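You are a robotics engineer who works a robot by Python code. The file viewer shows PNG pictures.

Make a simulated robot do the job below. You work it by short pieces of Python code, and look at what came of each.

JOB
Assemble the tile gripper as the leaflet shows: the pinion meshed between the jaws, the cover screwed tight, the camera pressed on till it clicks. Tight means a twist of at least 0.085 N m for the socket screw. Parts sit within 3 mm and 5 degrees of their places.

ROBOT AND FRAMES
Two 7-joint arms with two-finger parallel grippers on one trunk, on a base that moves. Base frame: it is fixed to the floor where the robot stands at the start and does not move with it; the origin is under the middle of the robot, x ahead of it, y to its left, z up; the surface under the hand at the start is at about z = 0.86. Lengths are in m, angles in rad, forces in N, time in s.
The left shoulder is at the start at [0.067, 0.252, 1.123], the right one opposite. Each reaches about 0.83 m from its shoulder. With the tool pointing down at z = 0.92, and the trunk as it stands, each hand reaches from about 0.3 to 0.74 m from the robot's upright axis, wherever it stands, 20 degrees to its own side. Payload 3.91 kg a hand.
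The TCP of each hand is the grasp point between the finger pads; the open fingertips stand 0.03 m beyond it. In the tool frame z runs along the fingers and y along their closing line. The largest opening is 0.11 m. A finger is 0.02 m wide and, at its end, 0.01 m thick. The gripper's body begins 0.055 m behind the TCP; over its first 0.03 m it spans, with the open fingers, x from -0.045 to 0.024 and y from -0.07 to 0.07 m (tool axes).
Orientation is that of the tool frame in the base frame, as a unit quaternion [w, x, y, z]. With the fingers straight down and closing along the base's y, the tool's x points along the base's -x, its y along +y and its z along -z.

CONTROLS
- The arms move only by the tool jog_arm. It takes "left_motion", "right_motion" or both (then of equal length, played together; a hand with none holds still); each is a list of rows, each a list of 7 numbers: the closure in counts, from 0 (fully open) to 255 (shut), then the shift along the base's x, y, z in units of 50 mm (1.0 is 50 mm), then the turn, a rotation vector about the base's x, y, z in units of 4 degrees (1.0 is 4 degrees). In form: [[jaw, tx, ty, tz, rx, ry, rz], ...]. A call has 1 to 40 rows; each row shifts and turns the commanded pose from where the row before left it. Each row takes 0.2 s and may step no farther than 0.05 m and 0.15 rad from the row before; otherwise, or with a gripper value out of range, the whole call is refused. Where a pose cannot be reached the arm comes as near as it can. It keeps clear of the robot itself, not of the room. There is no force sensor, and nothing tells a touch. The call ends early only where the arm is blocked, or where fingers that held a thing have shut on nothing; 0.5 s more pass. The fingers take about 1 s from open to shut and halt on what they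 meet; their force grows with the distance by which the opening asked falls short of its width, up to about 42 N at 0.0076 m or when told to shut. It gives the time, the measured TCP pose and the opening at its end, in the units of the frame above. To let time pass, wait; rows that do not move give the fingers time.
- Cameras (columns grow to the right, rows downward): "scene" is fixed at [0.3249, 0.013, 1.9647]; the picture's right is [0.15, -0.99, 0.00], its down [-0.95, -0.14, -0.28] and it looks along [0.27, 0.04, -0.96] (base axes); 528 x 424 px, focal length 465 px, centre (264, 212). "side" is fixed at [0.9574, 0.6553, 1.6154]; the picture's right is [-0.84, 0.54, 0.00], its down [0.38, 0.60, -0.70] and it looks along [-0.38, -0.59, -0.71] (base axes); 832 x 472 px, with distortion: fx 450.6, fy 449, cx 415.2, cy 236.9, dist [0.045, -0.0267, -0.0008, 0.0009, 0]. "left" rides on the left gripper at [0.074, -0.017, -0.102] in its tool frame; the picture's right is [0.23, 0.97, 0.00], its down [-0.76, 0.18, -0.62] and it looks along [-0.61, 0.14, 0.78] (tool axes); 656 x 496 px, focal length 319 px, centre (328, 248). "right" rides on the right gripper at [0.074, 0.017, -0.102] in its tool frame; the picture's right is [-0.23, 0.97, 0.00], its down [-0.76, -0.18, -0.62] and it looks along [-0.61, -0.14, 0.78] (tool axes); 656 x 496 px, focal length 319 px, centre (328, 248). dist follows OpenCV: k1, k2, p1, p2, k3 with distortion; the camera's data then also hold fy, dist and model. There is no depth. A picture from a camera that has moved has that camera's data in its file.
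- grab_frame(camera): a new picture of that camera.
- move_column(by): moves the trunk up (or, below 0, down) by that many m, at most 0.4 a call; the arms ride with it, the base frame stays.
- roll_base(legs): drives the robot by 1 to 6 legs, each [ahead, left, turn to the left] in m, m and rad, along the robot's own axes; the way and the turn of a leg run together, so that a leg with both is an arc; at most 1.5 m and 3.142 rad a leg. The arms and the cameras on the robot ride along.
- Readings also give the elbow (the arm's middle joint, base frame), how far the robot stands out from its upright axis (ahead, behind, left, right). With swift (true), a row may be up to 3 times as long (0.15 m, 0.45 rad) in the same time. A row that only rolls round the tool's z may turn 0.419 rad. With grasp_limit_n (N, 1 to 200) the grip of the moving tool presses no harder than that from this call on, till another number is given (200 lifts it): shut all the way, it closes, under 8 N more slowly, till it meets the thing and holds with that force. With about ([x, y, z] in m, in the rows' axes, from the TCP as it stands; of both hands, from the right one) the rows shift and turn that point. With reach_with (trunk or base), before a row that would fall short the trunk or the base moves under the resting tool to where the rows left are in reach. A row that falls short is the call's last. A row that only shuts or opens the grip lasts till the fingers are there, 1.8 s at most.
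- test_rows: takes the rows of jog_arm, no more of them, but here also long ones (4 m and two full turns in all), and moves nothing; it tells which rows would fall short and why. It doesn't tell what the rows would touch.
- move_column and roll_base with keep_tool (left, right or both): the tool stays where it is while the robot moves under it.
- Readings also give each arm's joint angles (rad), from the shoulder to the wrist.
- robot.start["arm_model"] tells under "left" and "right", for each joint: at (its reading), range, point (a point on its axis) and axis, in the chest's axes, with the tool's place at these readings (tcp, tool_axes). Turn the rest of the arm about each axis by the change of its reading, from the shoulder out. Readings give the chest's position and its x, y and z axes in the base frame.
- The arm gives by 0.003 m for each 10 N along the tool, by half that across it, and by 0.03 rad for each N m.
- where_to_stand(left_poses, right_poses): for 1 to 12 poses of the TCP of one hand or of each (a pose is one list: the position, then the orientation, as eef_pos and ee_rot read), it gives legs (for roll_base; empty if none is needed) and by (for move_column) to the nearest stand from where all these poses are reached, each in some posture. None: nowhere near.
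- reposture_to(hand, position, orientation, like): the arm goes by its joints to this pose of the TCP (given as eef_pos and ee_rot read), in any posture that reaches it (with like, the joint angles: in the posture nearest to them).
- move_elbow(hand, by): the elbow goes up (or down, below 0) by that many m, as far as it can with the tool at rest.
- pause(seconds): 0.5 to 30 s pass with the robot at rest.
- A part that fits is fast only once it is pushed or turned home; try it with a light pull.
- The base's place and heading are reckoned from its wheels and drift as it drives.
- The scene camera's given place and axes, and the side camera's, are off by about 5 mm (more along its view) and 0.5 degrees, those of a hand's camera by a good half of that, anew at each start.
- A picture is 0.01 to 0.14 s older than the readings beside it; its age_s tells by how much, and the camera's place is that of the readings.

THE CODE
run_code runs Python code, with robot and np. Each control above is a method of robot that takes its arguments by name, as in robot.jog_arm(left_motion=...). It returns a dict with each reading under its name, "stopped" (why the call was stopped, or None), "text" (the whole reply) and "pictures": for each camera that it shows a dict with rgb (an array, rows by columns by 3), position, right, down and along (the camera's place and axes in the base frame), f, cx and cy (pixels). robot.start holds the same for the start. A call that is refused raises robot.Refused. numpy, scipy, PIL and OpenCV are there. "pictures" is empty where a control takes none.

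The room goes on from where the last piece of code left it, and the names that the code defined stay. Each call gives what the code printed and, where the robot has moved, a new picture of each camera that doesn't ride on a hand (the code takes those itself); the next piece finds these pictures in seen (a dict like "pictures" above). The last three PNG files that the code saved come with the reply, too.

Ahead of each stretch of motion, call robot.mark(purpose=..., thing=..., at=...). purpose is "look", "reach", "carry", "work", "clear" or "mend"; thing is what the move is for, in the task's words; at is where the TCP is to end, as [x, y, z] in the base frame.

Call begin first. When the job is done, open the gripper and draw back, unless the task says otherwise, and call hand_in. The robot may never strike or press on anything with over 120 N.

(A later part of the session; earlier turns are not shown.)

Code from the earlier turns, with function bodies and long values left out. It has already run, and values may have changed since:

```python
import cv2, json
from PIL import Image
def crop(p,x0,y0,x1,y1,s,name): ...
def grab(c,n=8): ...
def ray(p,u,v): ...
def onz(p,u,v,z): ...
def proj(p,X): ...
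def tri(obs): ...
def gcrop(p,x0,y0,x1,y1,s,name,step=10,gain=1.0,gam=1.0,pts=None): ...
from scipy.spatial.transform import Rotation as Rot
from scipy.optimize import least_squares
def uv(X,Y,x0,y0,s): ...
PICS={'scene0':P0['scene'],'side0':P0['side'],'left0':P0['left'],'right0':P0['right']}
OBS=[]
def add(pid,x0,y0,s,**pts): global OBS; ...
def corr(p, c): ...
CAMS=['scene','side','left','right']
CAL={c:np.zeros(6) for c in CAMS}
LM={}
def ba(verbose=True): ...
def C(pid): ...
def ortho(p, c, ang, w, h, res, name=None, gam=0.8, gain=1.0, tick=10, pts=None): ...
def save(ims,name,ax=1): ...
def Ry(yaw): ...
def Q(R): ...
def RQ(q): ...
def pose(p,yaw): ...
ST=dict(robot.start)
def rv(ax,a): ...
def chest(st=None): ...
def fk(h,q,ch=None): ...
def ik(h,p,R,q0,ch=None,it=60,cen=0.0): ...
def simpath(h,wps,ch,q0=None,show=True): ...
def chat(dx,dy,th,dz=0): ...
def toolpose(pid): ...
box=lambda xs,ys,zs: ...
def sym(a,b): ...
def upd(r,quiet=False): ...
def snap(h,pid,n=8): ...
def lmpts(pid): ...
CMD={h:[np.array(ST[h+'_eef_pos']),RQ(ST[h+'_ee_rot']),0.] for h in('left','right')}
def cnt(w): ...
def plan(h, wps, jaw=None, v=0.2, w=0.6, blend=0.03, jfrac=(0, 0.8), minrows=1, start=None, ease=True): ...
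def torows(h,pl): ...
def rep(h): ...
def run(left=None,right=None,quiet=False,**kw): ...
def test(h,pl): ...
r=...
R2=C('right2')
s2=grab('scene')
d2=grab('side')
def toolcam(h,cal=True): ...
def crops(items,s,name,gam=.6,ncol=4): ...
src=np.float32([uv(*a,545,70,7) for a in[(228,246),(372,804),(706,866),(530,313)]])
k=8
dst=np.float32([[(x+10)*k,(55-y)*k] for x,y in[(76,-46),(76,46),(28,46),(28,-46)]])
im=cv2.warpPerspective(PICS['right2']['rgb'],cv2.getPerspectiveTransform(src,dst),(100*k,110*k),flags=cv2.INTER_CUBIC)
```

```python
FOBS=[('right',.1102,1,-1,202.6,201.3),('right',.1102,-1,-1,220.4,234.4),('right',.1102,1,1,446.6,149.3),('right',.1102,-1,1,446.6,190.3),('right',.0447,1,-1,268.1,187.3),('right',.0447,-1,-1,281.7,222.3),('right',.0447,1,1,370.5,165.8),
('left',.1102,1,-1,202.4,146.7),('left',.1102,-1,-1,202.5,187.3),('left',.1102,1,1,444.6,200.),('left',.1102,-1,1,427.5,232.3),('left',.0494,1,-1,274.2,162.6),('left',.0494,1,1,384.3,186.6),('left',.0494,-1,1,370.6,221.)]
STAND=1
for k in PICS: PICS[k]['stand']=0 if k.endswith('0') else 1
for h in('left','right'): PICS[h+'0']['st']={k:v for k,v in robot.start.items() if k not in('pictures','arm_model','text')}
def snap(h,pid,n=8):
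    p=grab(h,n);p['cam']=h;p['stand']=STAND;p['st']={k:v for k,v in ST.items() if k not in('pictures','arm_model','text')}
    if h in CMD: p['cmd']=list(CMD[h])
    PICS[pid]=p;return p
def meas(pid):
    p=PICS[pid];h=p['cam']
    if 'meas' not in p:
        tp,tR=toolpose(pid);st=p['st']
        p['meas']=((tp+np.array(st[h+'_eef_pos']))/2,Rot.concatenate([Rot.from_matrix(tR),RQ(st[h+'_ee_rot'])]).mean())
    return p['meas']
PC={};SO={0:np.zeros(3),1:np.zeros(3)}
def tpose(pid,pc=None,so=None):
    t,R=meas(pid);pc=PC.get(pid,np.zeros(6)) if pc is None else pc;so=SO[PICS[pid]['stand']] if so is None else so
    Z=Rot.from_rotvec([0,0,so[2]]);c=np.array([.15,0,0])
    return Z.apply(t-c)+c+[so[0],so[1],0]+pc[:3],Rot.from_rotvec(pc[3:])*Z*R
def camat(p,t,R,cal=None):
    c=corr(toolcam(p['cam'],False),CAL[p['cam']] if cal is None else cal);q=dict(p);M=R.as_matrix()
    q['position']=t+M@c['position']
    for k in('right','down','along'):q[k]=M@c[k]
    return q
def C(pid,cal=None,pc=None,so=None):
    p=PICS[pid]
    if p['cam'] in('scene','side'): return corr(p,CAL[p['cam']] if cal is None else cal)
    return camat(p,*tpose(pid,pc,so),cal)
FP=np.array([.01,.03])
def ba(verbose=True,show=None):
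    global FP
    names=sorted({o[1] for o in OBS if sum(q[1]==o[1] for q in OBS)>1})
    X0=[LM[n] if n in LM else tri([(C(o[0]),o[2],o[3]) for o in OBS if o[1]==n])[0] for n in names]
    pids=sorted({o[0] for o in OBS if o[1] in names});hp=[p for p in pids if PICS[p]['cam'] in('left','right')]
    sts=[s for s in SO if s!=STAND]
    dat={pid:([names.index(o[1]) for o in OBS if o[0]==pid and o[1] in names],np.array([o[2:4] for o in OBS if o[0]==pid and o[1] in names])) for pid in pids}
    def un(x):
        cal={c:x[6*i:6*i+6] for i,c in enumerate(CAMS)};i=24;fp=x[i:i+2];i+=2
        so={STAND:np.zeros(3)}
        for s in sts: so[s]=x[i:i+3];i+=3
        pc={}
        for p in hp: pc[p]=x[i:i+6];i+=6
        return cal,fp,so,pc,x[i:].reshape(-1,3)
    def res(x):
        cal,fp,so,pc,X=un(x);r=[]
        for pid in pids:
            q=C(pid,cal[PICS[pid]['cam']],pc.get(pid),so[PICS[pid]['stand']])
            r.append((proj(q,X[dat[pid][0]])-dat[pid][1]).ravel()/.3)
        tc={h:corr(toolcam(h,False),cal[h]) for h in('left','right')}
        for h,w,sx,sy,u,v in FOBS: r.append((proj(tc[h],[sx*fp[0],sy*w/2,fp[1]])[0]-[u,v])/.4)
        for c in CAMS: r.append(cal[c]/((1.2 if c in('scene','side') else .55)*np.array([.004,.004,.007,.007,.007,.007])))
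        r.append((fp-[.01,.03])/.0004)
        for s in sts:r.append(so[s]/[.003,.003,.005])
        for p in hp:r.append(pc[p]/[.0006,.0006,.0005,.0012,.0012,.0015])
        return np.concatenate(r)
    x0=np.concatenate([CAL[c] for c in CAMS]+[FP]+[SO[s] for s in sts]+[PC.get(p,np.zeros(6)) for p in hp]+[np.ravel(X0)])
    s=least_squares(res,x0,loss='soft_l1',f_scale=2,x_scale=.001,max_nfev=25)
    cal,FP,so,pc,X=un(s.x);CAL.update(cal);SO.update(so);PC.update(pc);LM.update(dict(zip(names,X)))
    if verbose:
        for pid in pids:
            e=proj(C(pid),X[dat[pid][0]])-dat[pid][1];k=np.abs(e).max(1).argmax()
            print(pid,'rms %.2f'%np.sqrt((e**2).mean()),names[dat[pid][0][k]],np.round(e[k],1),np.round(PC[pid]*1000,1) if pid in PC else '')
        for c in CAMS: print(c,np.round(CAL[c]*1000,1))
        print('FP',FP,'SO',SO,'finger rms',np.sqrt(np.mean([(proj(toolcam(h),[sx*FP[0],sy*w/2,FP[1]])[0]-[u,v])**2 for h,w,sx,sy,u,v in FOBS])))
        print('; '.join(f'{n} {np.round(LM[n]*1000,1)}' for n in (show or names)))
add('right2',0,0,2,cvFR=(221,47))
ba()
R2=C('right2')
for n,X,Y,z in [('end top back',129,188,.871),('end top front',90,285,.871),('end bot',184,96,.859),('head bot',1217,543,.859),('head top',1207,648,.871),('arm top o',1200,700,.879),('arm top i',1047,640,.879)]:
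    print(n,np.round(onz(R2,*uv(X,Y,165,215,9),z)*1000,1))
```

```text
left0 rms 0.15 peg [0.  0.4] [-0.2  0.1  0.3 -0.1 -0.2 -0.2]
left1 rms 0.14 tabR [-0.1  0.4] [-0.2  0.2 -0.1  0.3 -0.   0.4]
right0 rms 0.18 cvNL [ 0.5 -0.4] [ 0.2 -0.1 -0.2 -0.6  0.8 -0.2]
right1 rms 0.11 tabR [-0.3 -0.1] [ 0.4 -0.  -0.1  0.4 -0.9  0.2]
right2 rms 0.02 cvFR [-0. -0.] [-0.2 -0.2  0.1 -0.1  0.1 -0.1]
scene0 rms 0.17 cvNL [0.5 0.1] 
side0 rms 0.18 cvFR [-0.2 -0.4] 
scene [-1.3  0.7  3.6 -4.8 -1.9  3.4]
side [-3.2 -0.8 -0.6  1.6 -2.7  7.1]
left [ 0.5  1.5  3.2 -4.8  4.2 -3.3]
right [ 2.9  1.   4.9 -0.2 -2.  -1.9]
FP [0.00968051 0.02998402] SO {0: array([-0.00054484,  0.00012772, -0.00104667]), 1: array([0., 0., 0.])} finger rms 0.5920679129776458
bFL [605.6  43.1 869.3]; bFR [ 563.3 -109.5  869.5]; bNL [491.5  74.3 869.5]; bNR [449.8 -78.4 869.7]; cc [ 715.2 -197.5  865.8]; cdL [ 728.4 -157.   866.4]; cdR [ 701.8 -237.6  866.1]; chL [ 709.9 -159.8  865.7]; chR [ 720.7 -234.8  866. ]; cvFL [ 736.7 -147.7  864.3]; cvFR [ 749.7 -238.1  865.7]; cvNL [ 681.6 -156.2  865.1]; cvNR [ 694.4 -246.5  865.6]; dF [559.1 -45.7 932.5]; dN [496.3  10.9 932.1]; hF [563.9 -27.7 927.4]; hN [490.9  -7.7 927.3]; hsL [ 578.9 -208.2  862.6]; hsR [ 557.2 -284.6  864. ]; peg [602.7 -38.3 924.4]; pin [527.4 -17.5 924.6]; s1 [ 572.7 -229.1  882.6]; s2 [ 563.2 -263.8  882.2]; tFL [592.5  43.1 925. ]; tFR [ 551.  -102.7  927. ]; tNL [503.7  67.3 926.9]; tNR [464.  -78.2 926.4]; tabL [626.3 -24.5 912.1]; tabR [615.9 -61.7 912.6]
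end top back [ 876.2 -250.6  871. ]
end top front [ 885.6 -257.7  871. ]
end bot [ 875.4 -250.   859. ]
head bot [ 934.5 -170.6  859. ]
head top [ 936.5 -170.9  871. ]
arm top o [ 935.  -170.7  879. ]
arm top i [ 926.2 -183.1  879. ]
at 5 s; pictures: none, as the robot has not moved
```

```python
ZT=.860
def Rz(a): return Rot.from_euler('z',a,degrees=True)
def Rt(yaw,tilt): return Ry(yaw)*Rot.from_euler('y',-tilt,degrees=True)
HC=(LM['hF']+LM['hN'])/2;HA=np.degrees(np.arctan2(*(LM['bFL']+LM['bNL']-LM['bFR']-LM['bNR'])[[1,0]]))-90;print(HC,HA)
def Hs(x,y,z=0): return HC+Rz(HA-90).apply([x/1000,y/1000,z/1000])
OA=np.array([.9339,-.1704,ZT]);aA=-126.66
def rackgrasp(O,a,tilt,y=8,z=13):
    R=Rt(a+90,tilt);return O+Rz(a).apply([.008,y/1000,z/1000])-R.apply([.01,0,.03]),R
def simp(h,pl,q0=None,every=100):
    q=np.array(ST[h+'_joint angles'] if q0 is None else q0)
    for i,(j,p,R) in enumerate(pl):
        q,e=ik(h,p,R,q,it=20)
        if e>5e-4 or i%every==every-1 or i==len(pl)-1: f=fk(h,q)[2];print(i,np.round(p,3),np.round(q,2),round(e*1000,1),'elbow',np.round(f[3],2),'wrist',np.round(f[5],3))
    return q
for tilt in(25,30,35):
    g,R=rackgrasp(OA,aA,tilt)
    pl=plan('right',[(g-R.apply([0,0,.03]),R),(g,R)]);test('right',pl);q=simp('right',pl)
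    g2,R2_=rackgrasp(Hs(57.3,30,-12.5),HA+90,tilt)
    pl2=plan('right',[(g-R.apply([0,0,.06]),R),([.80,-.17,1.0],Rt(-70,tilt)),([.62,-.11,1.0],Rt(-150,tilt)),(g2+[0,0,.025],R2_),(g2,R2_)],start=(g,R,0));simp('right',pl2,q,5)
```

```text
[ 0.5274413  -0.01767102  0.92735156] -15.377734240534153
11 right hand would fall short: row 10, 11 (row 10: the arm is stretched; short by 0.011 m and 0.017 rad; the last pose is in reach with the trunk moved by -0.05 m; with reach_with the robot looks for a place from which the rows are in reach)
9 [ 0.929 -0.177  0.913] [ 2.02 -0.03 -1.76  0.28 -1.76  1.23 -2.12] 5.4 elbow [ 0.56 -0.19  1.11] wrist [ 0.858 -0.13   1.084]
10 [ 0.933 -0.179  0.904] [ 2.02  0.   -1.78  0.33 -1.76  1.22 -2.09] 10.7 elbow [ 0.56 -0.2   1.1 ] wrist [ 0.857 -0.134  1.074]
0 [ 0.929 -0.176  0.915] [ 2.03 -0.03 -1.78  0.28 -1.75  1.23 -2.13] 5.0 elbow [ 0.56 -0.19  1.11] wrist [ 0.858 -0.13   1.086]
4 [ 0.857 -0.167  0.979] [ 2.21  0.22 -1.81  0.94 -1.76  1.52 -1.5 ] 0.0 elbow [ 0.55 -0.27  1.17] wrist [ 0.809 -0.103  1.151]
9 [ 0.763 -0.158  1.   ] [ 2.32  0.29 -1.86  1.24 -1.56  1.78 -0.76] 0.0 elbow [ 0.54 -0.3   1.2 ] wrist [ 0.758 -0.078  1.172]
14 [ 0.688 -0.133  1.   ] [ 2.45  0.27 -2.04  1.38 -1.16  1.75 -0.1 ] 0.0 elbow [ 0.53 -0.29  1.24] wrist [ 0.728 -0.063  1.172]
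19 [ 0.615 -0.107  0.999] [ 2.52  0.34 -2.07  1.6  -0.89  1.63  0.56] 0.0 elbow [ 0.52 -0.32  1.25] wrist [ 0.687 -0.071  1.171]
24 [ 0.555 -0.08   0.987] [ 2.58  0.43 -2.11  1.84 -0.73  1.33  1.17] 0.0 elbow [ 0.5  -0.35  1.27] wrist [ 0.635 -0.088  1.16 ]
27 [ 0.539 -0.072  0.959] [ 2.57  0.44 -2.16  1.93 -0.75  1.17  1.33] 0.0 elbow [ 0.5  -0.35  1.26] wrist [ 0.617 -0.093  1.132]
11 every row is in reach
10 [ 0.93  -0.178  0.904] [ 2.01 -0.01 -1.79  0.35 -1.85  1.18 -2.03] 0.0 elbow [ 0.56 -0.2   1.1 ] wrist [ 0.854 -0.121  1.069]
4 [ 0.854 -0.165  0.978] [ 2.21  0.23 -1.81  1.01 -1.86  1.54 -1.43] 0.0 elbow [ 0.55 -0.28  1.16] wrist [ 0.797 -0.089  1.142]
9 [ 0.763 -0.158  1.   ] [ 2.33  0.25 -1.91  1.22 -1.58  1.81 -0.75] 0.0 elbow [ 0.54 -0.28  1.2 ] wrist [ 0.757 -0.063  1.165]
14 [ 0.688 -0.133  1.   ] [ 2.49  0.19 -2.14  1.32 -1.09  1.77 -0.14] 0.0 elbow [ 0.53 -0.27  1.25] wrist [ 0.735 -0.05   1.165]
19 [ 0.615 -0.107  0.999] [ 2.56  0.26 -2.19  1.53 -0.77  1.64  0.48] 0.0 elbow [ 0.52 -0.29  1.27] wrist [ 0.7   -0.064  1.163]
24 [ 0.557 -0.08   0.987] [ 2.64  0.37 -2.24  1.78 -0.57  1.32  1.03] 0.0 elbow [ 0.5  -0.33  1.28] wrist [ 0.652 -0.091  1.152]
27 [ 0.542 -0.073  0.959] [ 2.61  0.39 -2.27  1.87 -0.58  1.16  1.17] 0.0 elbow [ 0.5  -0.33  1.27] wrist [ 0.633 -0.098  1.123]
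11 every row is in reach
10 [ 0.928 -0.176  0.903] [ 2.03  0.08 -1.83  0.58 -1.96  1.18 -1.85] 0.0 elbow [ 0.56 -0.23  1.11] wrist [ 0.841 -0.111  1.059]
4 [ 0.851 -0.163  0.976] [ 2.21  0.22 -1.83  1.07 -1.94  1.56 -1.37] 0.0 elbow [ 0.55 -0.28  1.16] wrist [ 0.786 -0.076  1.131]
9 [ 0.763 -0.158  1.   ] [ 2.34  0.2  -1.97  1.2  -1.59  1.83 -0.75] 0.0 elbow [ 0.55 -0.27  1.21] wrist [ 0.756 -0.049  1.156]
14 [ 0.688 -0.133  1.   ] [ 2.51  0.11 -2.25  1.26 -1.02  1.79 -0.19] 0.0 elbow [ 0.53 -0.24  1.25] wrist [ 0.742 -0.038  1.156]
19 [ 0.616 -0.108  0.998] [ 2.58  0.19 -2.27  1.46 -0.68  1.68  0.41] 0.0 elbow [ 0.52 -0.27  1.27] wrist [ 0.713 -0.058  1.154]
24 [ 0.559 -0.081  0.987] [ 2.62  0.34 -2.28  1.72 -0.48  1.37  0.95] 0.0 elbow [ 0.51 -0.32  1.28] wrist [ 0.668 -0.093  1.142]
27 [ 0.544 -0.073  0.958] [ 2.58  0.38 -2.28  1.81 -0.51  1.22  1.11] 0.0 elbow [ 0.51 -0.33  1.26] wrist [ 0.649 -0.102  1.114]
at 5 s; pictures: scene, side
```

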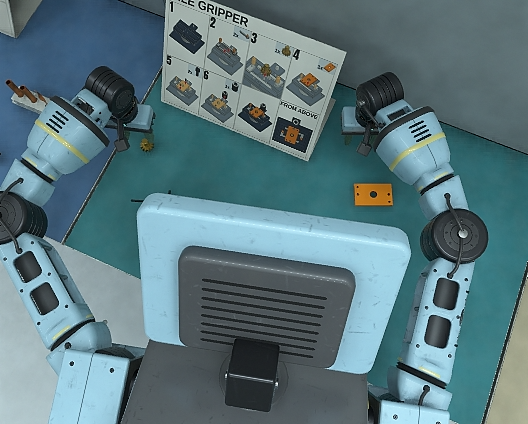

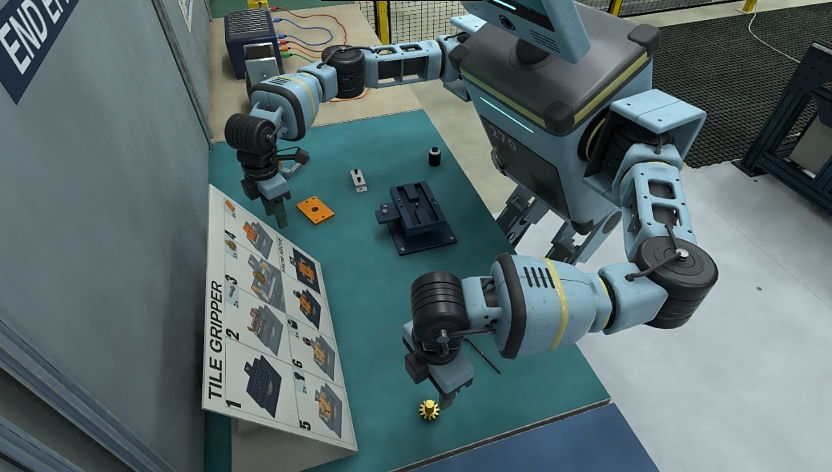

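```python
S,D=C('scene0'),C('side0')
t2,R2t=tpose('right2')
for n,a,b in[('cambox',(178,357),(450,305)),('drum',(240,128),(240,212)),('boss',(165,176),(316,236))]:
    X,e=tri([(S,*uv(*a,320,60,4)),(D,*uv(*b,190,80,4))]);print(n,np.round(R2t.inv().apply(X-t2)*1000),e)
LT,LB,LB2=[tri([(S,*a),(D,*b)])[0] for a,b in(((346.5,52),(210,184)),((308,161),(322,263)),((161,100),(357,452)))];LK=onz(S,335.5,99.5,ZT)
print(LT,LB,LB2,LK,onz(C('right2'),530,49,ZT+.003))
def boxpts(x,y,z,n=5): return np.array([[a,b,c] for a in np.linspace(*x,n) for b in np.linspace(*y,n) for c in np.linspace(*z,n)])
def cyl(r,zs): return np.array([[r*np.cos(t),r*np.sin(t),z] for t in np.linspace(0,6.28,24) for z in zs])
def handpts(h,w=.04):
    sg=1 if h=='right' else -1
    return {'body':boxpts((-.025,.025),(-.06,.06),(-.115,-.055),7),'box':boxpts((-.046,0),(-.02,.02),(-.115,-.06)),'cam':boxpts((.064,.102),(.002*sg,.036*sg),(-.132,-.094)),'wrist':np.r_[cyl(.04,[-.12,-.14]),cyl(.058,[-.16,-.19,-.22])],'fing':boxpts((-.012,.012),(-w/2-.015,w/2+.015),(-.055,.03))}
from scipy.spatial import cKDTree
ax_=(LB2-LB);g_=np.linspace(0,1,110)
LEAF=cKDTree(np.array([a+(b-a)*s+ax_*t for a,b in((LB,LT),(LK,LT)) for s in g_ for t in g_]))
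def clear(h,pl,w=.04):
    out={}
    pl=[(0,*CMD[h][:2])]+list(pl)
    for n,pts in handpts(h,w).items():
        d=[LEAF.query(p+R.apply(pts))[0].min() for j,p,R in pl];wl=[1.0-((p+R.apply(pts))@[.963,-.271,0]).max() for j,p,R in pl]
        out[n]=(round(min(d)*1000),int(np.argmin(d)),'wall',round(min(wl)*1000))
    print(len(pl),out)
TA=33
g,R=rackgrasp(OA,aA,TA)
pre=g+[-.016,.002,.03]
pl=plan('right',[([.88,-.175,.955],Rt(-15,20)),(pre,R),(g,R)]);clear('right',pl);test('right',pl)
```

```text
cambox [  81.   18. -112.] [array([-0.15,  0.18]), array([-0.23, -0.08])]
drum [  -3.    1. -194.] [array([-0.19,  0.27]), array([-0.32, -0.14])]
boss [  18.   36. -188.] [array([ 0.44, -0.6 ]), array([0.74, 0.31])]
[ 0.92436408 -0.06758511  1.12225743] [ 0.77750861 -0.02624986  0.86263104] [0.89701199 0.37630682 0.85987991] [ 0.96451925 -0.07891583  0.86      ] [ 0.78019918 -0.0257243   0.863     ]
12 {'body': (31, 8, 'wall', 44), 'box': (58, 0, 'wall', 45), 'cam': (14, 11, 'wall', 142), 'wrist': (15, 11, 'wall', 84), 'fing': (58, 0, 'wall', 20)}
11 every row is in reach
at 5 s; pictures: scene, side
```

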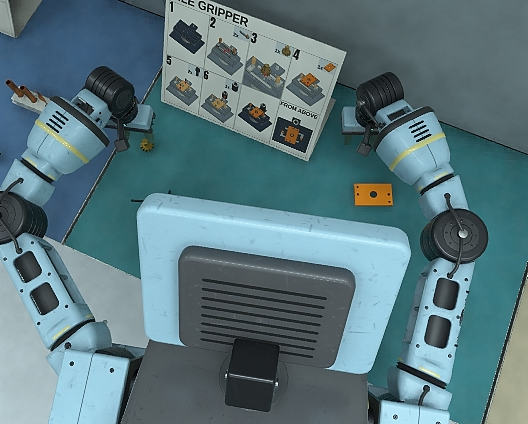

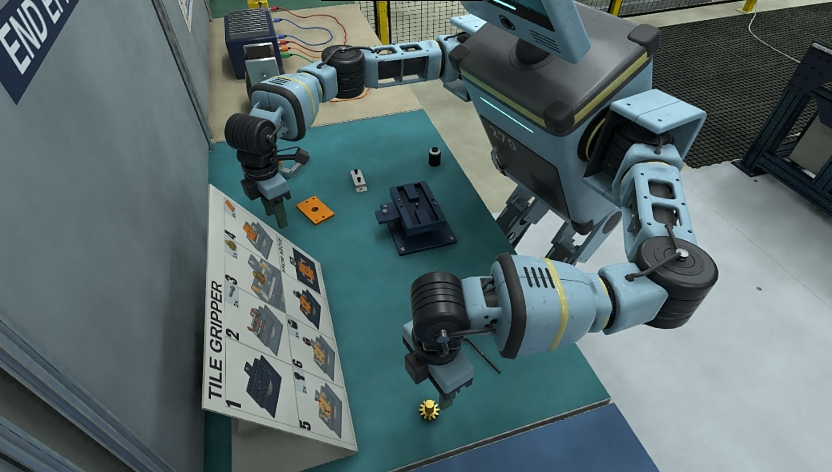

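```python
robot.mark(purpose='reach',thing='first jaw',at=[float(x) for x in g])
pre=g+[-.012,.005,.02]
pl=plan('right',[([.88,-.175,.955],Rt(-15,20)),(pre,R)],v=.12,w=.5);clear('right',pl)
run(right=pl)
snap('right','right3')
def rackwire(hb=12,z1=13,z2=20,L=100,wb=11.8,t1=22):
    E=[]
    def bx(x0,x1,y0,y1,za,zb):
        for z in(za,zb):
            c=[(x0,y0,z),(x1,y0,z),(x1,y1,z),(x0,y1,z)]
            for i in range(4):E.append((c[i],c[(i+1)%4]))
        for x in(x0,x1):
            for y in(y0,y1):E.append(((x,y,za),(x,y,zb)))
    bx(0,L,0,wb,0,hb);bx(0,16,0,37,z1,z2)
    for k in range(10):
        x=t1+k*7.854;E.append(((x,wb,hb),(x,17.5,hb)))
    E.append(((8,30,20),(8,30,58)))
    return np.array(E)/1000
def over(p,E,x0,y0,x1,y1,s,name=None,gam=.8,step=20,pts=None):
    gcrop(p,x0,y0,x1,y1,s,'/tmp/t.bmp',step=step,gam=gam,pts=None if pts is None else proj(p,pts));im=np.array(Image.open('/tmp/t.bmp'))
    for e in E:
        a,b=(proj(p,e)-[x0,y0]+.5)*s-.5
        cv2.line(im,tuple(np.round(a*16).astype(int).tolist()),tuple(np.round(b*16).astype(int).tolist()),(255,0,0),1,cv2.LINE_AA,4)
    if name:Image.fromarray(im).save(name)
    return im
def tf(E,O,R): return O+R.apply(E.reshape(-1,3)).reshape(E.shape)
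over(C('right3'),tf(rackwire(),OA,Rz(aA)),110,110,390,290,5,'a.png')
```

```text
13 {'body': (28, 10, 'wall', 57), 'box': (58, 0, 'wall', 58), 'cam': (18, 12, 'wall', 155), 'wrist': (16, 12, 'wall', 97), 'fing': (58, 0, 'wall', 33)}
right t 8.0 pos [ 916.8 -172.3  925.3] -cmd [-0.4 -0.5  1.7] rot err mrad [-1.3 -0.5 -1.2] w 0.0447 q [2.072, 0.131, -1.805, 0.696, -1.946, 1.248, -1.822] chest [0.2086, 0.0238, 1.1326]
at 8 s; pictures: scene, side, a.png
```

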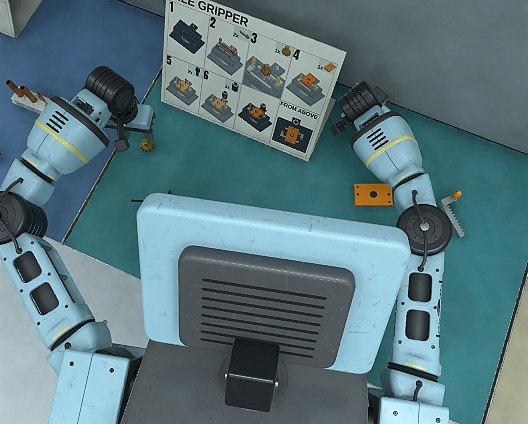

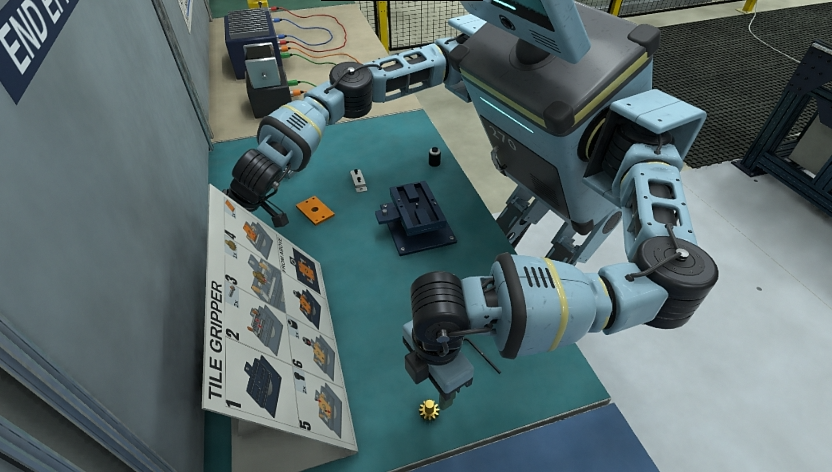

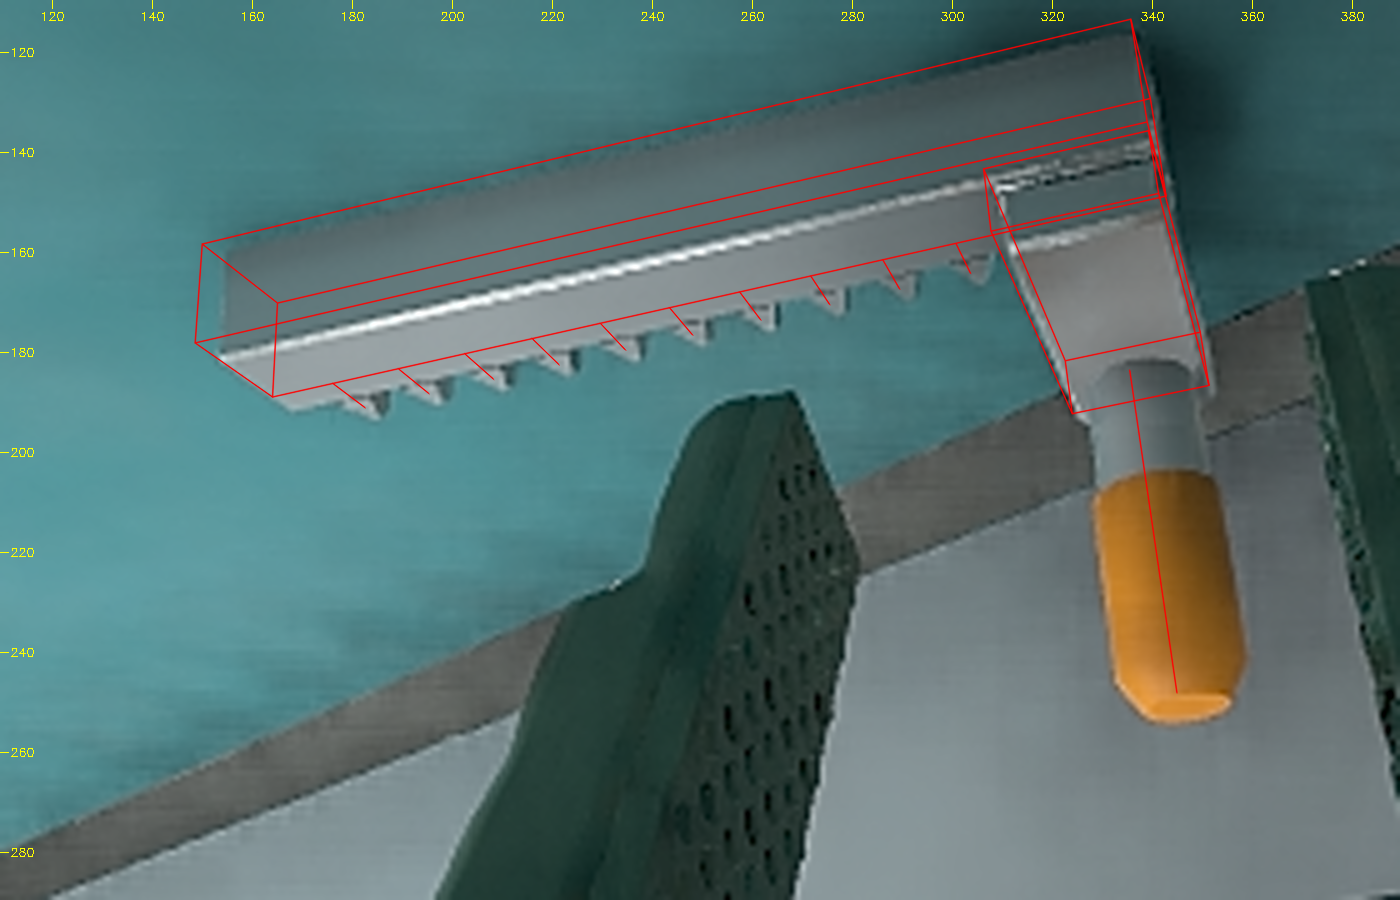

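```python
add('right3',110,110,5,Aeb=(226,251),Aet=(218,356),Aef=(288,409),Ahb=(1134,33),Aht=(1153,139),Aao=(1166,212),Aai=(1008,250),At10=(373,418))
add('right2',165,215,9,Aet=(129,186),Aef=(90,285),Aeb=(184,96),Ahb=(1217,543),Aht=(1207,648),Aao=(1200,700),Aai=(1047,638),At10=(166,362))
ba(show=['Aeb','Aet','Aef','Ahb','Aht','Aao','Aai','At10','hF','hN','cc'])
aA=np.degrees(np.arctan2(*(LM['Aeb']+LM['Aet']-LM['Ahb']-LM['Aht'])[[1,0]]));print(aA)
for n in['Aeb','Aet','Aef','Ahb','Aht','Aao','Aai','At10']: print(n,np.round(Rz(aA).inv().apply(LM[n]-LM['Ahb'])*1000,1))
R3=C('right3');zt=(LM['Aet'][2]+LM['Aht'][2])/2
for X in[(373,418),(978,283)]: print(np.round(Rz(aA).inv().apply(onz(R3,*uv(*X,110,110,5),zt)-LM['Ahb'])*1000,1))
```

```text
left0 rms 0.15 peg [0.  0.4] [-0.2  0.1  0.3 -0.1 -0.2 -0.2]
left1 rms 0.15 tabR [-0.1  0.4] [-0.2  0.2 -0.1  0.3 -0.1  0.5]
right0 rms 0.18 cvNL [ 0.5 -0.4] [ 0.2 -0.1 -0.3 -0.6  0.9 -0.2]
right1 rms 0.11 tabR [-0.3 -0.1] [ 0.5 -0.  -0.   0.4 -0.9  0.2]
right2 rms 0.30 Aht [-0. -1.] [ 0.2 -0.3  0.4 -0.1 -0.2 -0.1]
right3 rms 0.14 Aht [0.2 0.2] [-0.5  0.1 -0.3 -0.1  0.1  0.1]
scene0 rms 0.17 cvNL [0.5 0.1] 
side0 rms 0.18 cvFR [-0.2 -0.4] 
scene [-1.4  1.1  3.  -4.  -1.7  3.2]
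side [-3.1 -1.  -1.3  1.4 -3.2  7.6]
left [ 0.5  1.5  3.1 -5.8  4.  -3.5]
right [ 2.8  0.8  4.7 -1.6 -1.9 -1.8]
FP [0.0096877  0.02984796] SO {0: array([-0.0005499 ,  0.00010745, -0.00103104]), 1: array([0., 0., 0.])} finger rms 0.5926321566399773
Aeb [ 875.7 -249.8  860.3]; Aet [ 875.6 -249.7  873.2]; Aef [ 884.4 -256.2  873.8]; Ahb [ 933.5 -170.3  861.4]; Aht [ 934.1 -170.5  873.4]; Aao [ 934.1 -170.5  881.4]; Aai [ 925.2 -182.7  881.5]; At10 [ 892.1 -252.3  874.7]; hF [564.3 -27.7 927.5]; hN [491.3  -7.7 927.4]; cc [ 715.7 -197.5  866.1]
-126.24807439034502
Aeb [98.3  0.4 -1.1]
Aet [98.3  0.2 11.8]
Aef [98.3 11.2 12.4]
Ahb [0. 0. 0.]
Aht [-0.2  0.6 12. ]
Aao [-0.2  0.6 20. ]
Aai [14.9  0.6 20.1]
At10 [90.7 15.1 13.3]
[92.  16.9 11.9]
[21.5 17.1 11.9]
at 8 s; pictures: none, as the robot has not moved
```

```python
def off(pid):
    t,R=tpose(pid);c=PICS[pid]['cmd'];return t-c[0],R*c[1].inv()
def rackgrasp(O,a,tilt,y=8,z=13):
    R=Rt(a+90,tilt);return O+Rz(a).apply([.0075,y/1000,z/1000])-R.apply([.01,0,.03]),R
def rackwire(hb=12,z1=13.5,z2=20,L=98.7,wb=11.5,t1=21.5):
    E=[]
    def bx(x0,x1,y0,y1,za,zb):
        for z in(za,zb):
            c=[(x0,y0,z),(x1,y0,z),(x1,y1,z),(x0,y1,z)]
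            for i in range(4):E.append((c[i],c[(i+1)%4]))
        for x in(x0,x1):
            for y in(y0,y1):E.append(((x,y,za),(x,y,zb)))
    bx(0,L,0,wb,0,hb);bx(0,15,0,37,z1,z2)
    for k in range(10):
        x=t1+k*7.854;E.append(((x,wb,hb),(x,17.2,hb)))
    E.append(((7.5,29.7,20),(7.5,29.7,58)))
    return np.array(E)/1000
OA=np.array([.9340,-.1704,.8613])
g,R=rackgrasp(OA,aA,TA,y=8,z=12.8)
o=off('right3');print(o[0],o[1].as_rotvec())
run(right=plan('right',[(g-o[0]*.8,R)],jaw=cnt(.03),v=.05))
snap('right','right4');print(off('right4')[0])
def fingwire(w): return np.array([e for s in(-1,1) for e in([(.01,s*w/2,.03),(-.01,s*w/2,.03)],[(.01,s*w/2,.03),(.01,s*w/2,0)])])
over(C('right4'),np.r_[tf(rackwire(),OA,Rz(aA)),tf(fingwire(ST['right_gripper_width']),*tpose('right4'))],110,130,390,310,5,'a.png');
```

```text
[-0.00096155 -0.00052003  0.0013487 ] [-0.00147737 -0.00113946 -0.00324061]
right t 9.4 pos [ 929.3 -175.1  904.5] -cmd [-1.1  1.   0.9] rot err mrad [-0.3  1.8 -2. ] w 0.03 q [2.016, 0.045, -1.796, 0.492, -1.932, 1.18, -1.93] chest [0.2086, 0.0238, 1.1326]
[-0.00113285  0.00050192  0.00113901]
at 9 s; pictures: scene, side, a.png
```

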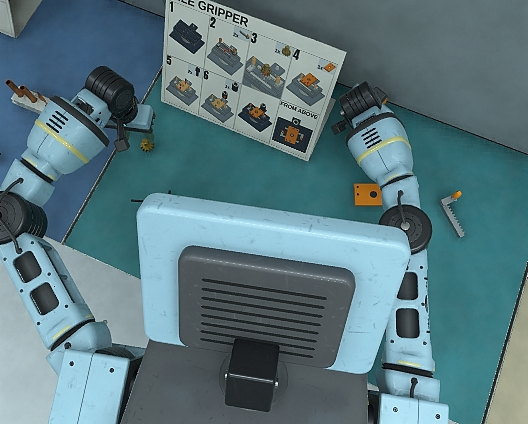

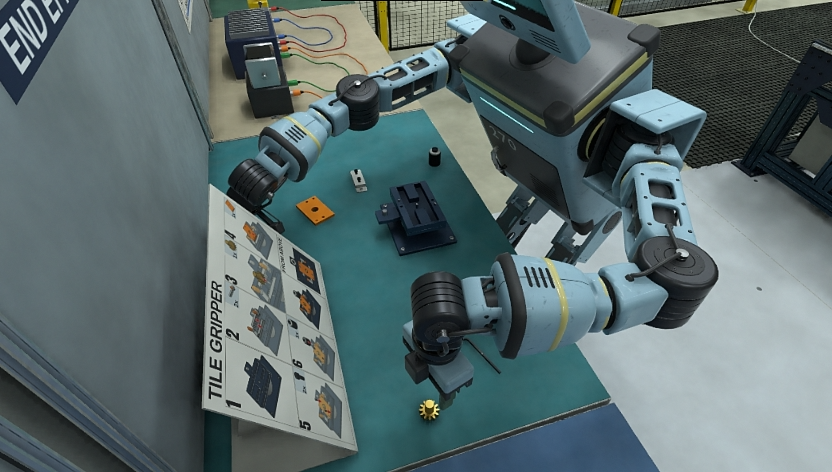

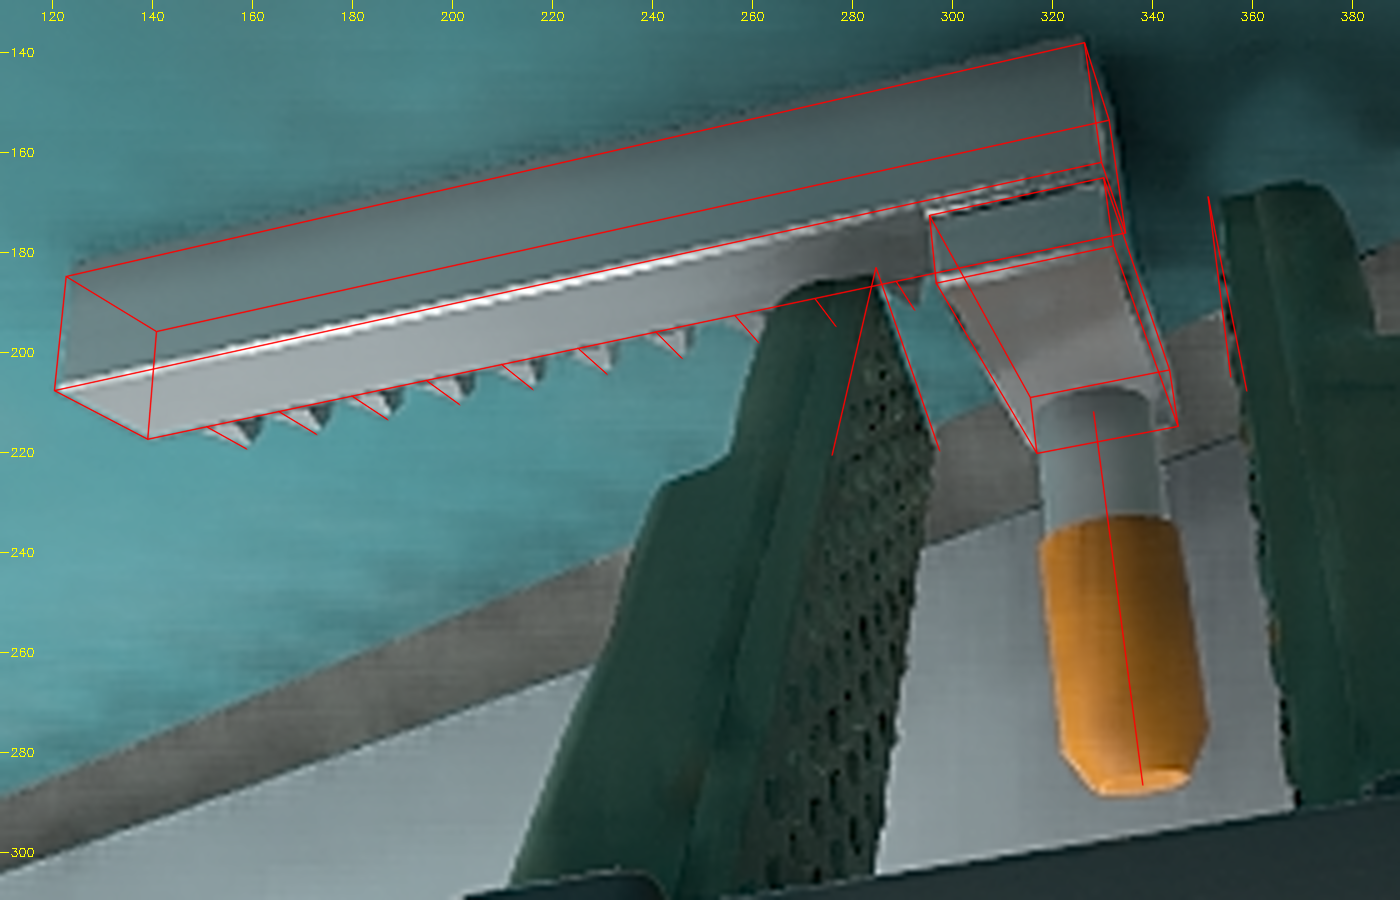

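```python
def grip(h,j,n=1,**kw):
    return run(**{h:[(j,CMD[h][0],CMD[h][1])]*n},**kw)
grip('right',255,grasp_limit_n=35)
snap('right','right5');print(off('right5')[0])
over(C('right5'),np.r_[tf(rackwire(),OA,Rz(aA)),tf(fingwire(ST['right_gripper_width']),*tpose('right5'))],110,130,390,310,5,'a.png');
```

```text
right t 10.4 pos [ 929.4 -175.2  904.5] -cmd [-1.   0.9  0.9] rot err mrad [-2.6 -1.5  2. ] w 0.0152 q [2.018, 0.047, -1.796, 0.494, -1.932, 1.18, -1.93] chest [0.2087, 0.0238, 1.1326]
[-0.00107719  0.00034549  0.0011115 ]
at 10 s; pictures: scene, side, a.png
```

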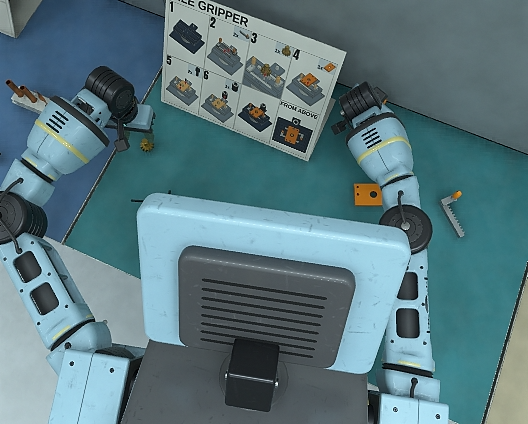

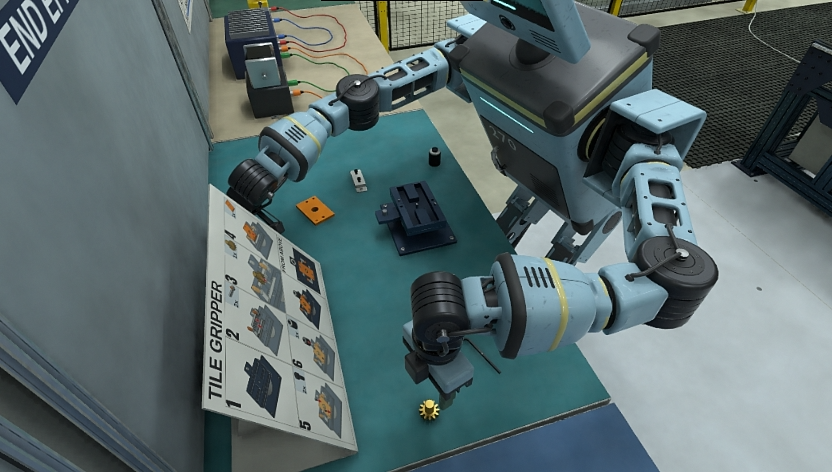

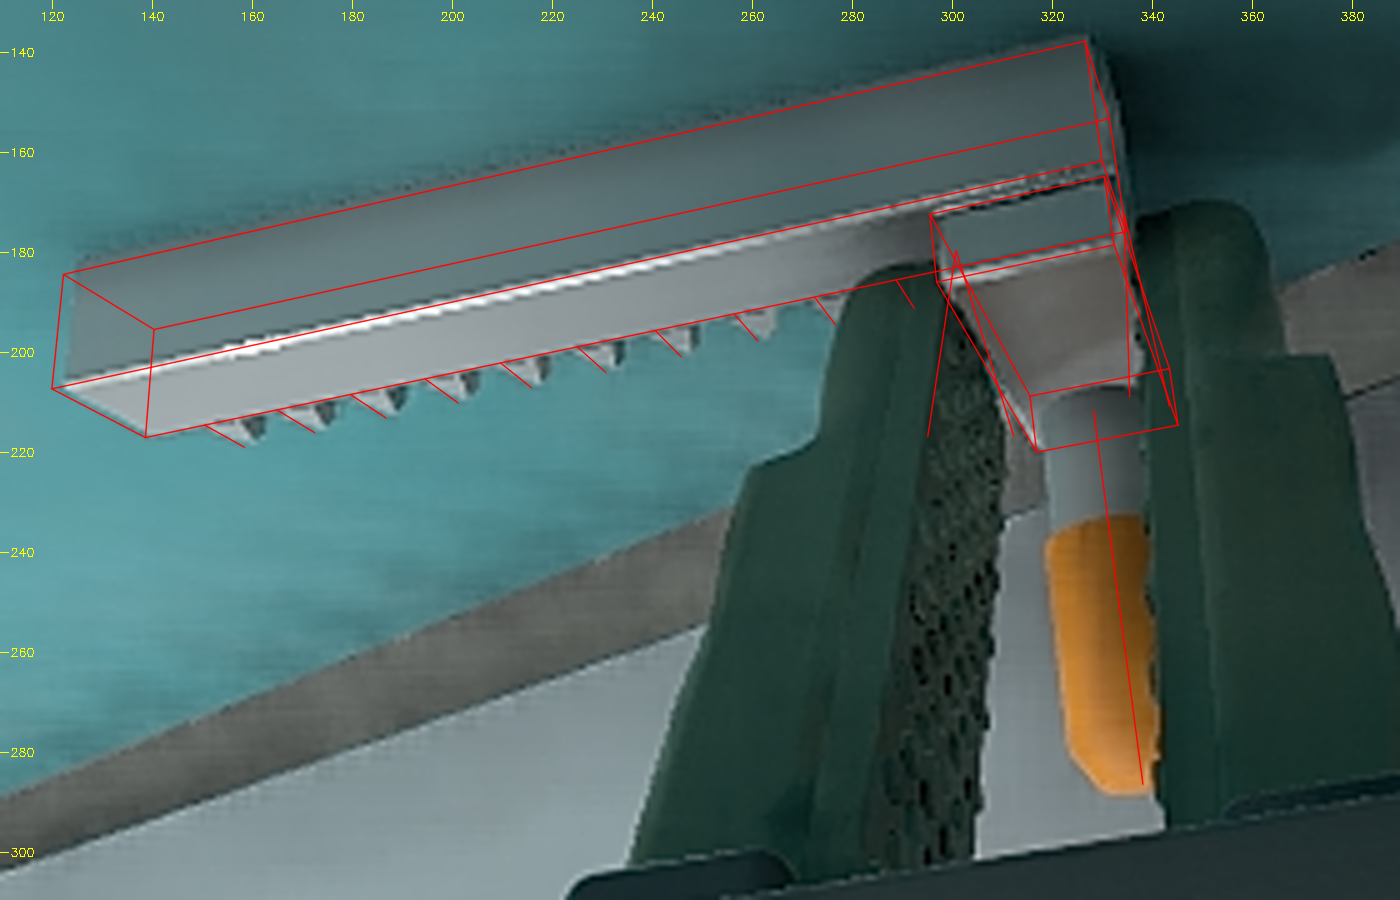

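```python
HC=(LM['hF']+LM['hN'])/2;HA=np.degrees(np.arctan2(*(LM['bFL']+LM['bNL']-LM['bFR']-LM['bNR'])[[1,0]]))-90
g2,Rg2=rackgrasp(Hs(56.85,29.9,-12.5),HA+90,TA)
p0=CMD['right'][0]
pl=plan('right',[(p0+[-.012,-.003,.03],R,.08),([.86,-.21,.98],Rt(-50,TA)),([.75,-.22,1.0],Rt(-90,TA)),([.61,-.14,1.0],Rt(-155,TA)),(g2+[0,0,.036],Rg2),(g2+[0,0,.02],Rg2,.06)],w=.65)
clear('right',pl,.016);r=test('right',pl)
if 'every row' in r['text']:
    robot.mark(purpose='carry',thing='first jaw',at=[float(x) for x in g2])
    run(right=pl)
    snap('right','right6');print(off('right6')[0])
    gcrop(PICS['right6'],60,40,460,320,4,'a.png',step=20,gam=.7,pts=lmpts('right6'))
```

```text
28 {'body': (30, 0, 'wall', 44), 'box': (70, 0, 'wall', 44), 'cam': (14, 0, 'wall', 142), 'wrist': (14, 0, 'wall', 83), 'fing': (71, 0, 'wall', 24)}
27 every row is in reach
right t 16.3 pos [544.5 -74.5 978.7] -cmd [ 1.  -1.3  0.1] rot err mrad [-0.8 -1.2  5.1] w 0.0151 q [2.496, 0.478, -2.082, 1.829, -0.661, 1.328, 1.267] chest [0.2087, 0.0239, 1.1325]
[ 0.00036305 -0.0007974   0.00054781]
at 16 s; pictures: scene, side, a.png
```

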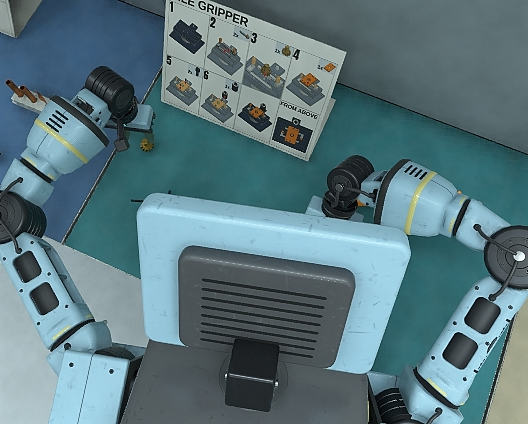

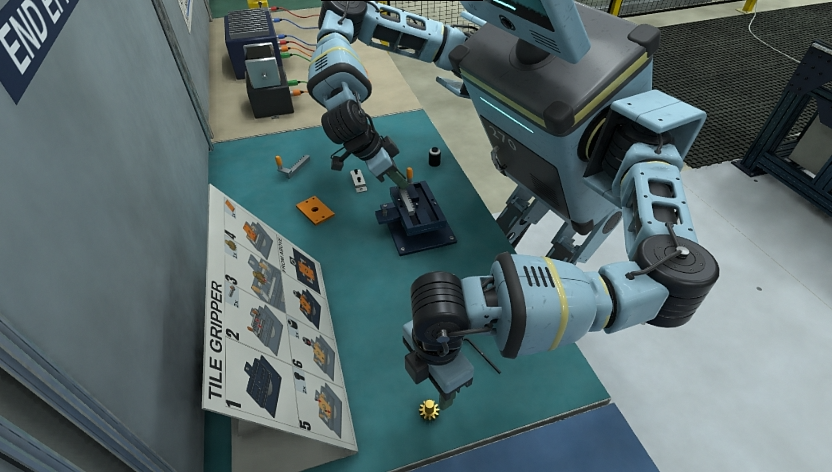

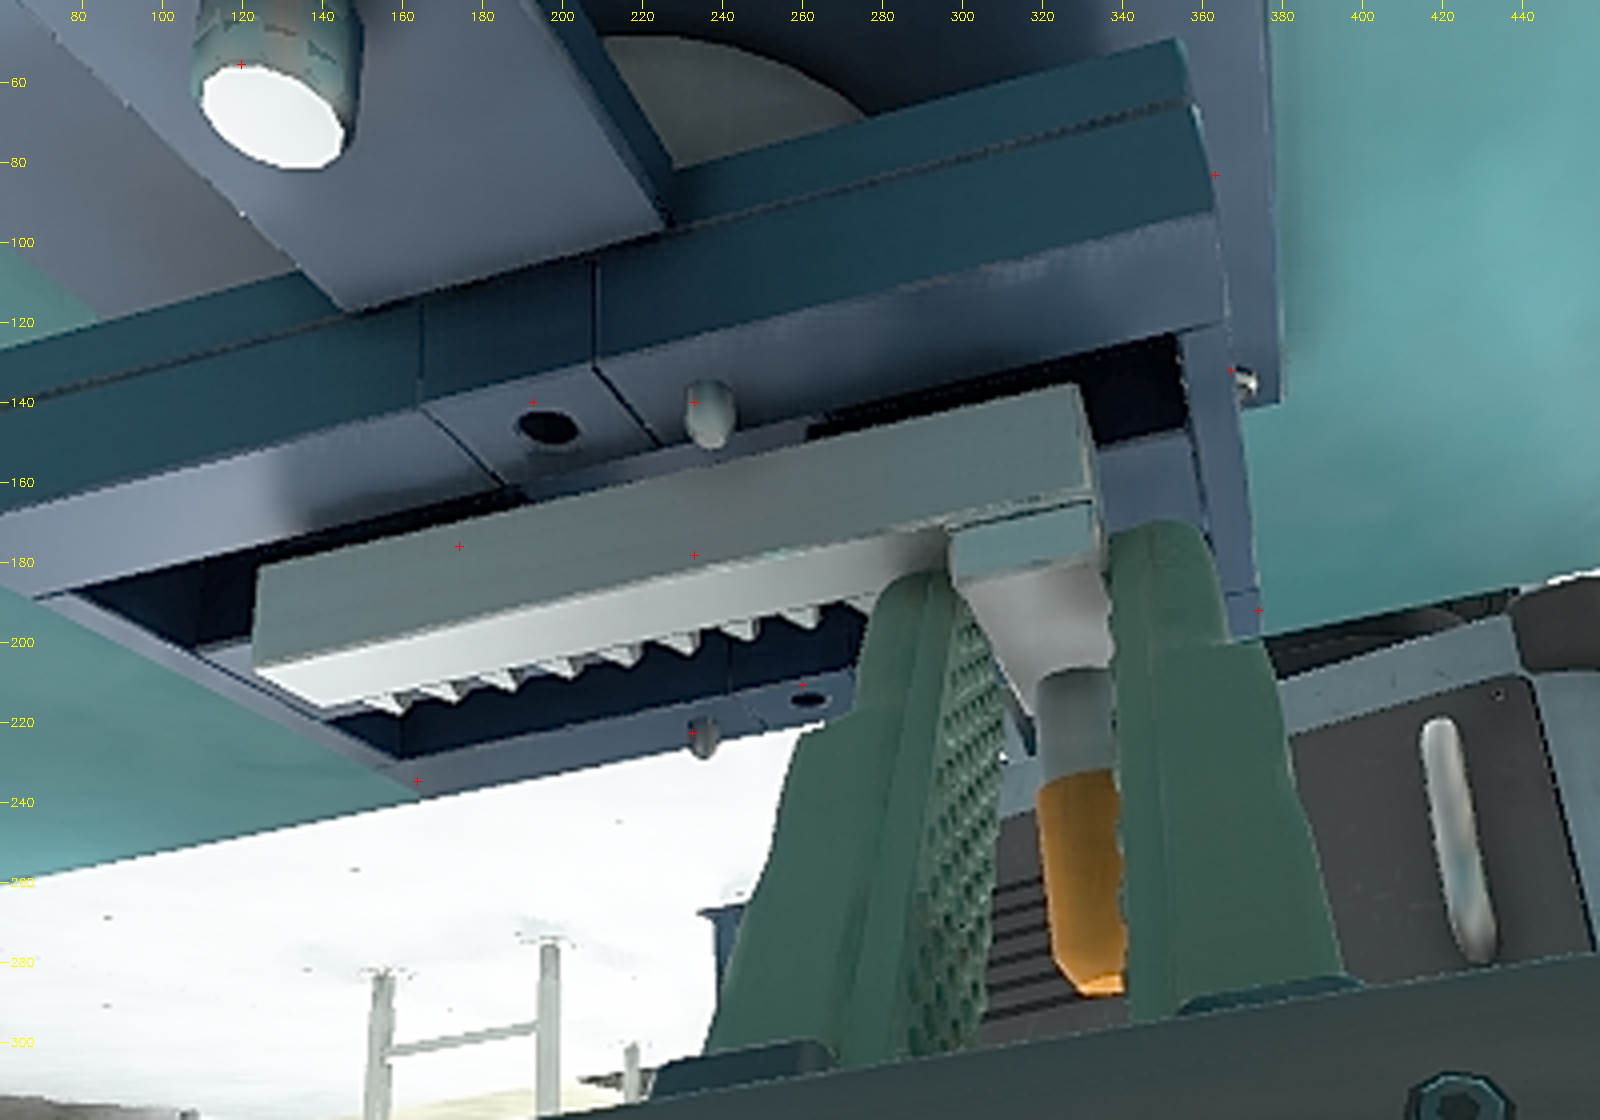

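```python
add('right6',60,40,4,peg=(272,117),hF=(548,427),dF=(712,443),hN=(808,699),dN=(704,756),tFR=(1216,210),tNL=(422,799),iFR=(1180,334),iFL=(72,592),iNL=(400,761))
add('left1',10,0,5,iFR=(587,274),iFL=(1246,612),iNL=(1347,355))
add('right1',215,0,4,iFR=(724,230),iFL=(1312,253))
add('left0',160,95,7,iFL=(726,983),iNL=(836,766))
add('right4',110,130,5,Aeb=(68,265),Aet=(57,388),Aef=(148,439),Ahb=(1083,36),Aht=(1102,160),Aao=(1113,240),Aai=(930,280))
HN=['hF','hN','dF','dN','pin','peg','tFR','tFL','tNL','tNR','iFR','iFL','iNL','tabL','tabR','bFL','bFR','bNL','bNR']
ba(show=['Aeb','Aet','Ahb','Aht','Aao','cc','hF','hN'])
HC=(LM['hF']+LM['hN'])/2;HA=np.degrees(np.arctan2(*(LM['bFL']+LM['bNL']-LM['bFR']-LM['bNR'])[[1,0]]))-90;print(HC,HA)
def toH(X): return Rz(HA-90).inv().apply(np.array(X)-HC)*1000
for n in HN: print(n,np.round(toH(LM[n]),1))
```

```text
left0 rms 0.22 dN [-0.5  0.1] [-0.1 -0.   0.5 -0.3 -0.2 -0.5]
left1 rms 0.23 iNL [-0.6 -0.4] [-0.2 -0.2 -0.2  0.3 -0.   0.9]
right0 rms 0.22 cvNR [-0.1  0.5] [ 0.1  0.   0.  -0.2  0.9  0.1]
right1 rms 0.18 iFL [-0.1 -0.7] [ 0.1  0.3  0.1  0.3 -1.3  1. ]
right2 rms 0.26 Aht [-0.  -0.9] [-0.2 -0.3  0.3 -0.2 -0.  -0.5]
right3 rms 0.29 Aai [-0.7 -0.4] [-0.6  0.3 -0.5 -0.5  0.4  1. ]
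right4 rms 0.19 Aai [0.4 0.2] [-0.1  0.2  0.1  0.7 -0.3 -1.3]
right6 rms 0.21 tNL [ 0.5 -0.3] [ 1.7 -0.2 -0.3 -0.4 -0.2 -0.9]
scene0 rms 0.18 cvNL [0.5 0.1] 
side0 rms 0.19 cvFR [-0.4 -0.3] 
scene [-1.5  1.4  4.4 -4.  -1.7  3.4]
side [-2.4 -2.4  1.2  1.7 -3.3  7.2]
left [ 0.5  1.8  2.7 -5.4  3.9 -3.6]
right [ 2.8  1.3  4.  -0.9 -1.7 -1. ]
FP [0.00969848 0.02936879] SO {0: array([-9.74081246e-05,  6.91765569e-04, -1.85136874e-03]), 1: array([0., 0., 0.])} finger rms 0.6163501470197592
Aeb [ 875.4 -250.3  860. ]; Aet [ 875.4 -250.2  873. ]; Ahb [ 934.4 -170.8  860.2]; Aht [ 934.8 -170.9  872.6]; Aao [ 934.9 -171.   880.5]; cc [ 714.5 -196.8  868.1]; hF [563.8 -27.5 929. ]; hN [491.1  -7.5 929. ]
[ 0.52744141 -0.01749106  0.92900943] -15.38076117284885
hF [-0.  37.7 -0. ]
hN [  0.  -37.7   0. ]
dF [18.9 37.3  6.6]
dN [-19.  -37.9   6.2]
pin [ 0.  -0.3 -2.1]
peg [-0.  77.4 -2.2]
tFR [75.4 45.1 -0.1]
tFL [-75.6  46.4  -1.9]
tNL [-76.  -45.    0.3]
tNR [ 74.9 -45.2  -0.6]
iFR [69.9 29.8  0.6]
iFL [-70.1  29.4   0. ]
iNL [-69.7 -29.9   0.2]
tabL [-19.5  96.7 -14.7]
tabR [ 19.1  96.4 -14.2]
bFL [-78.9  58.8 -57.3]
bFR [ 78.9  58.6 -57.2]
bNL [-78.8 -59.1 -56.7]
bNR [ 78.8 -58.9 -56.9]
at 16 s; pictures: none, as the robot has not moved
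```

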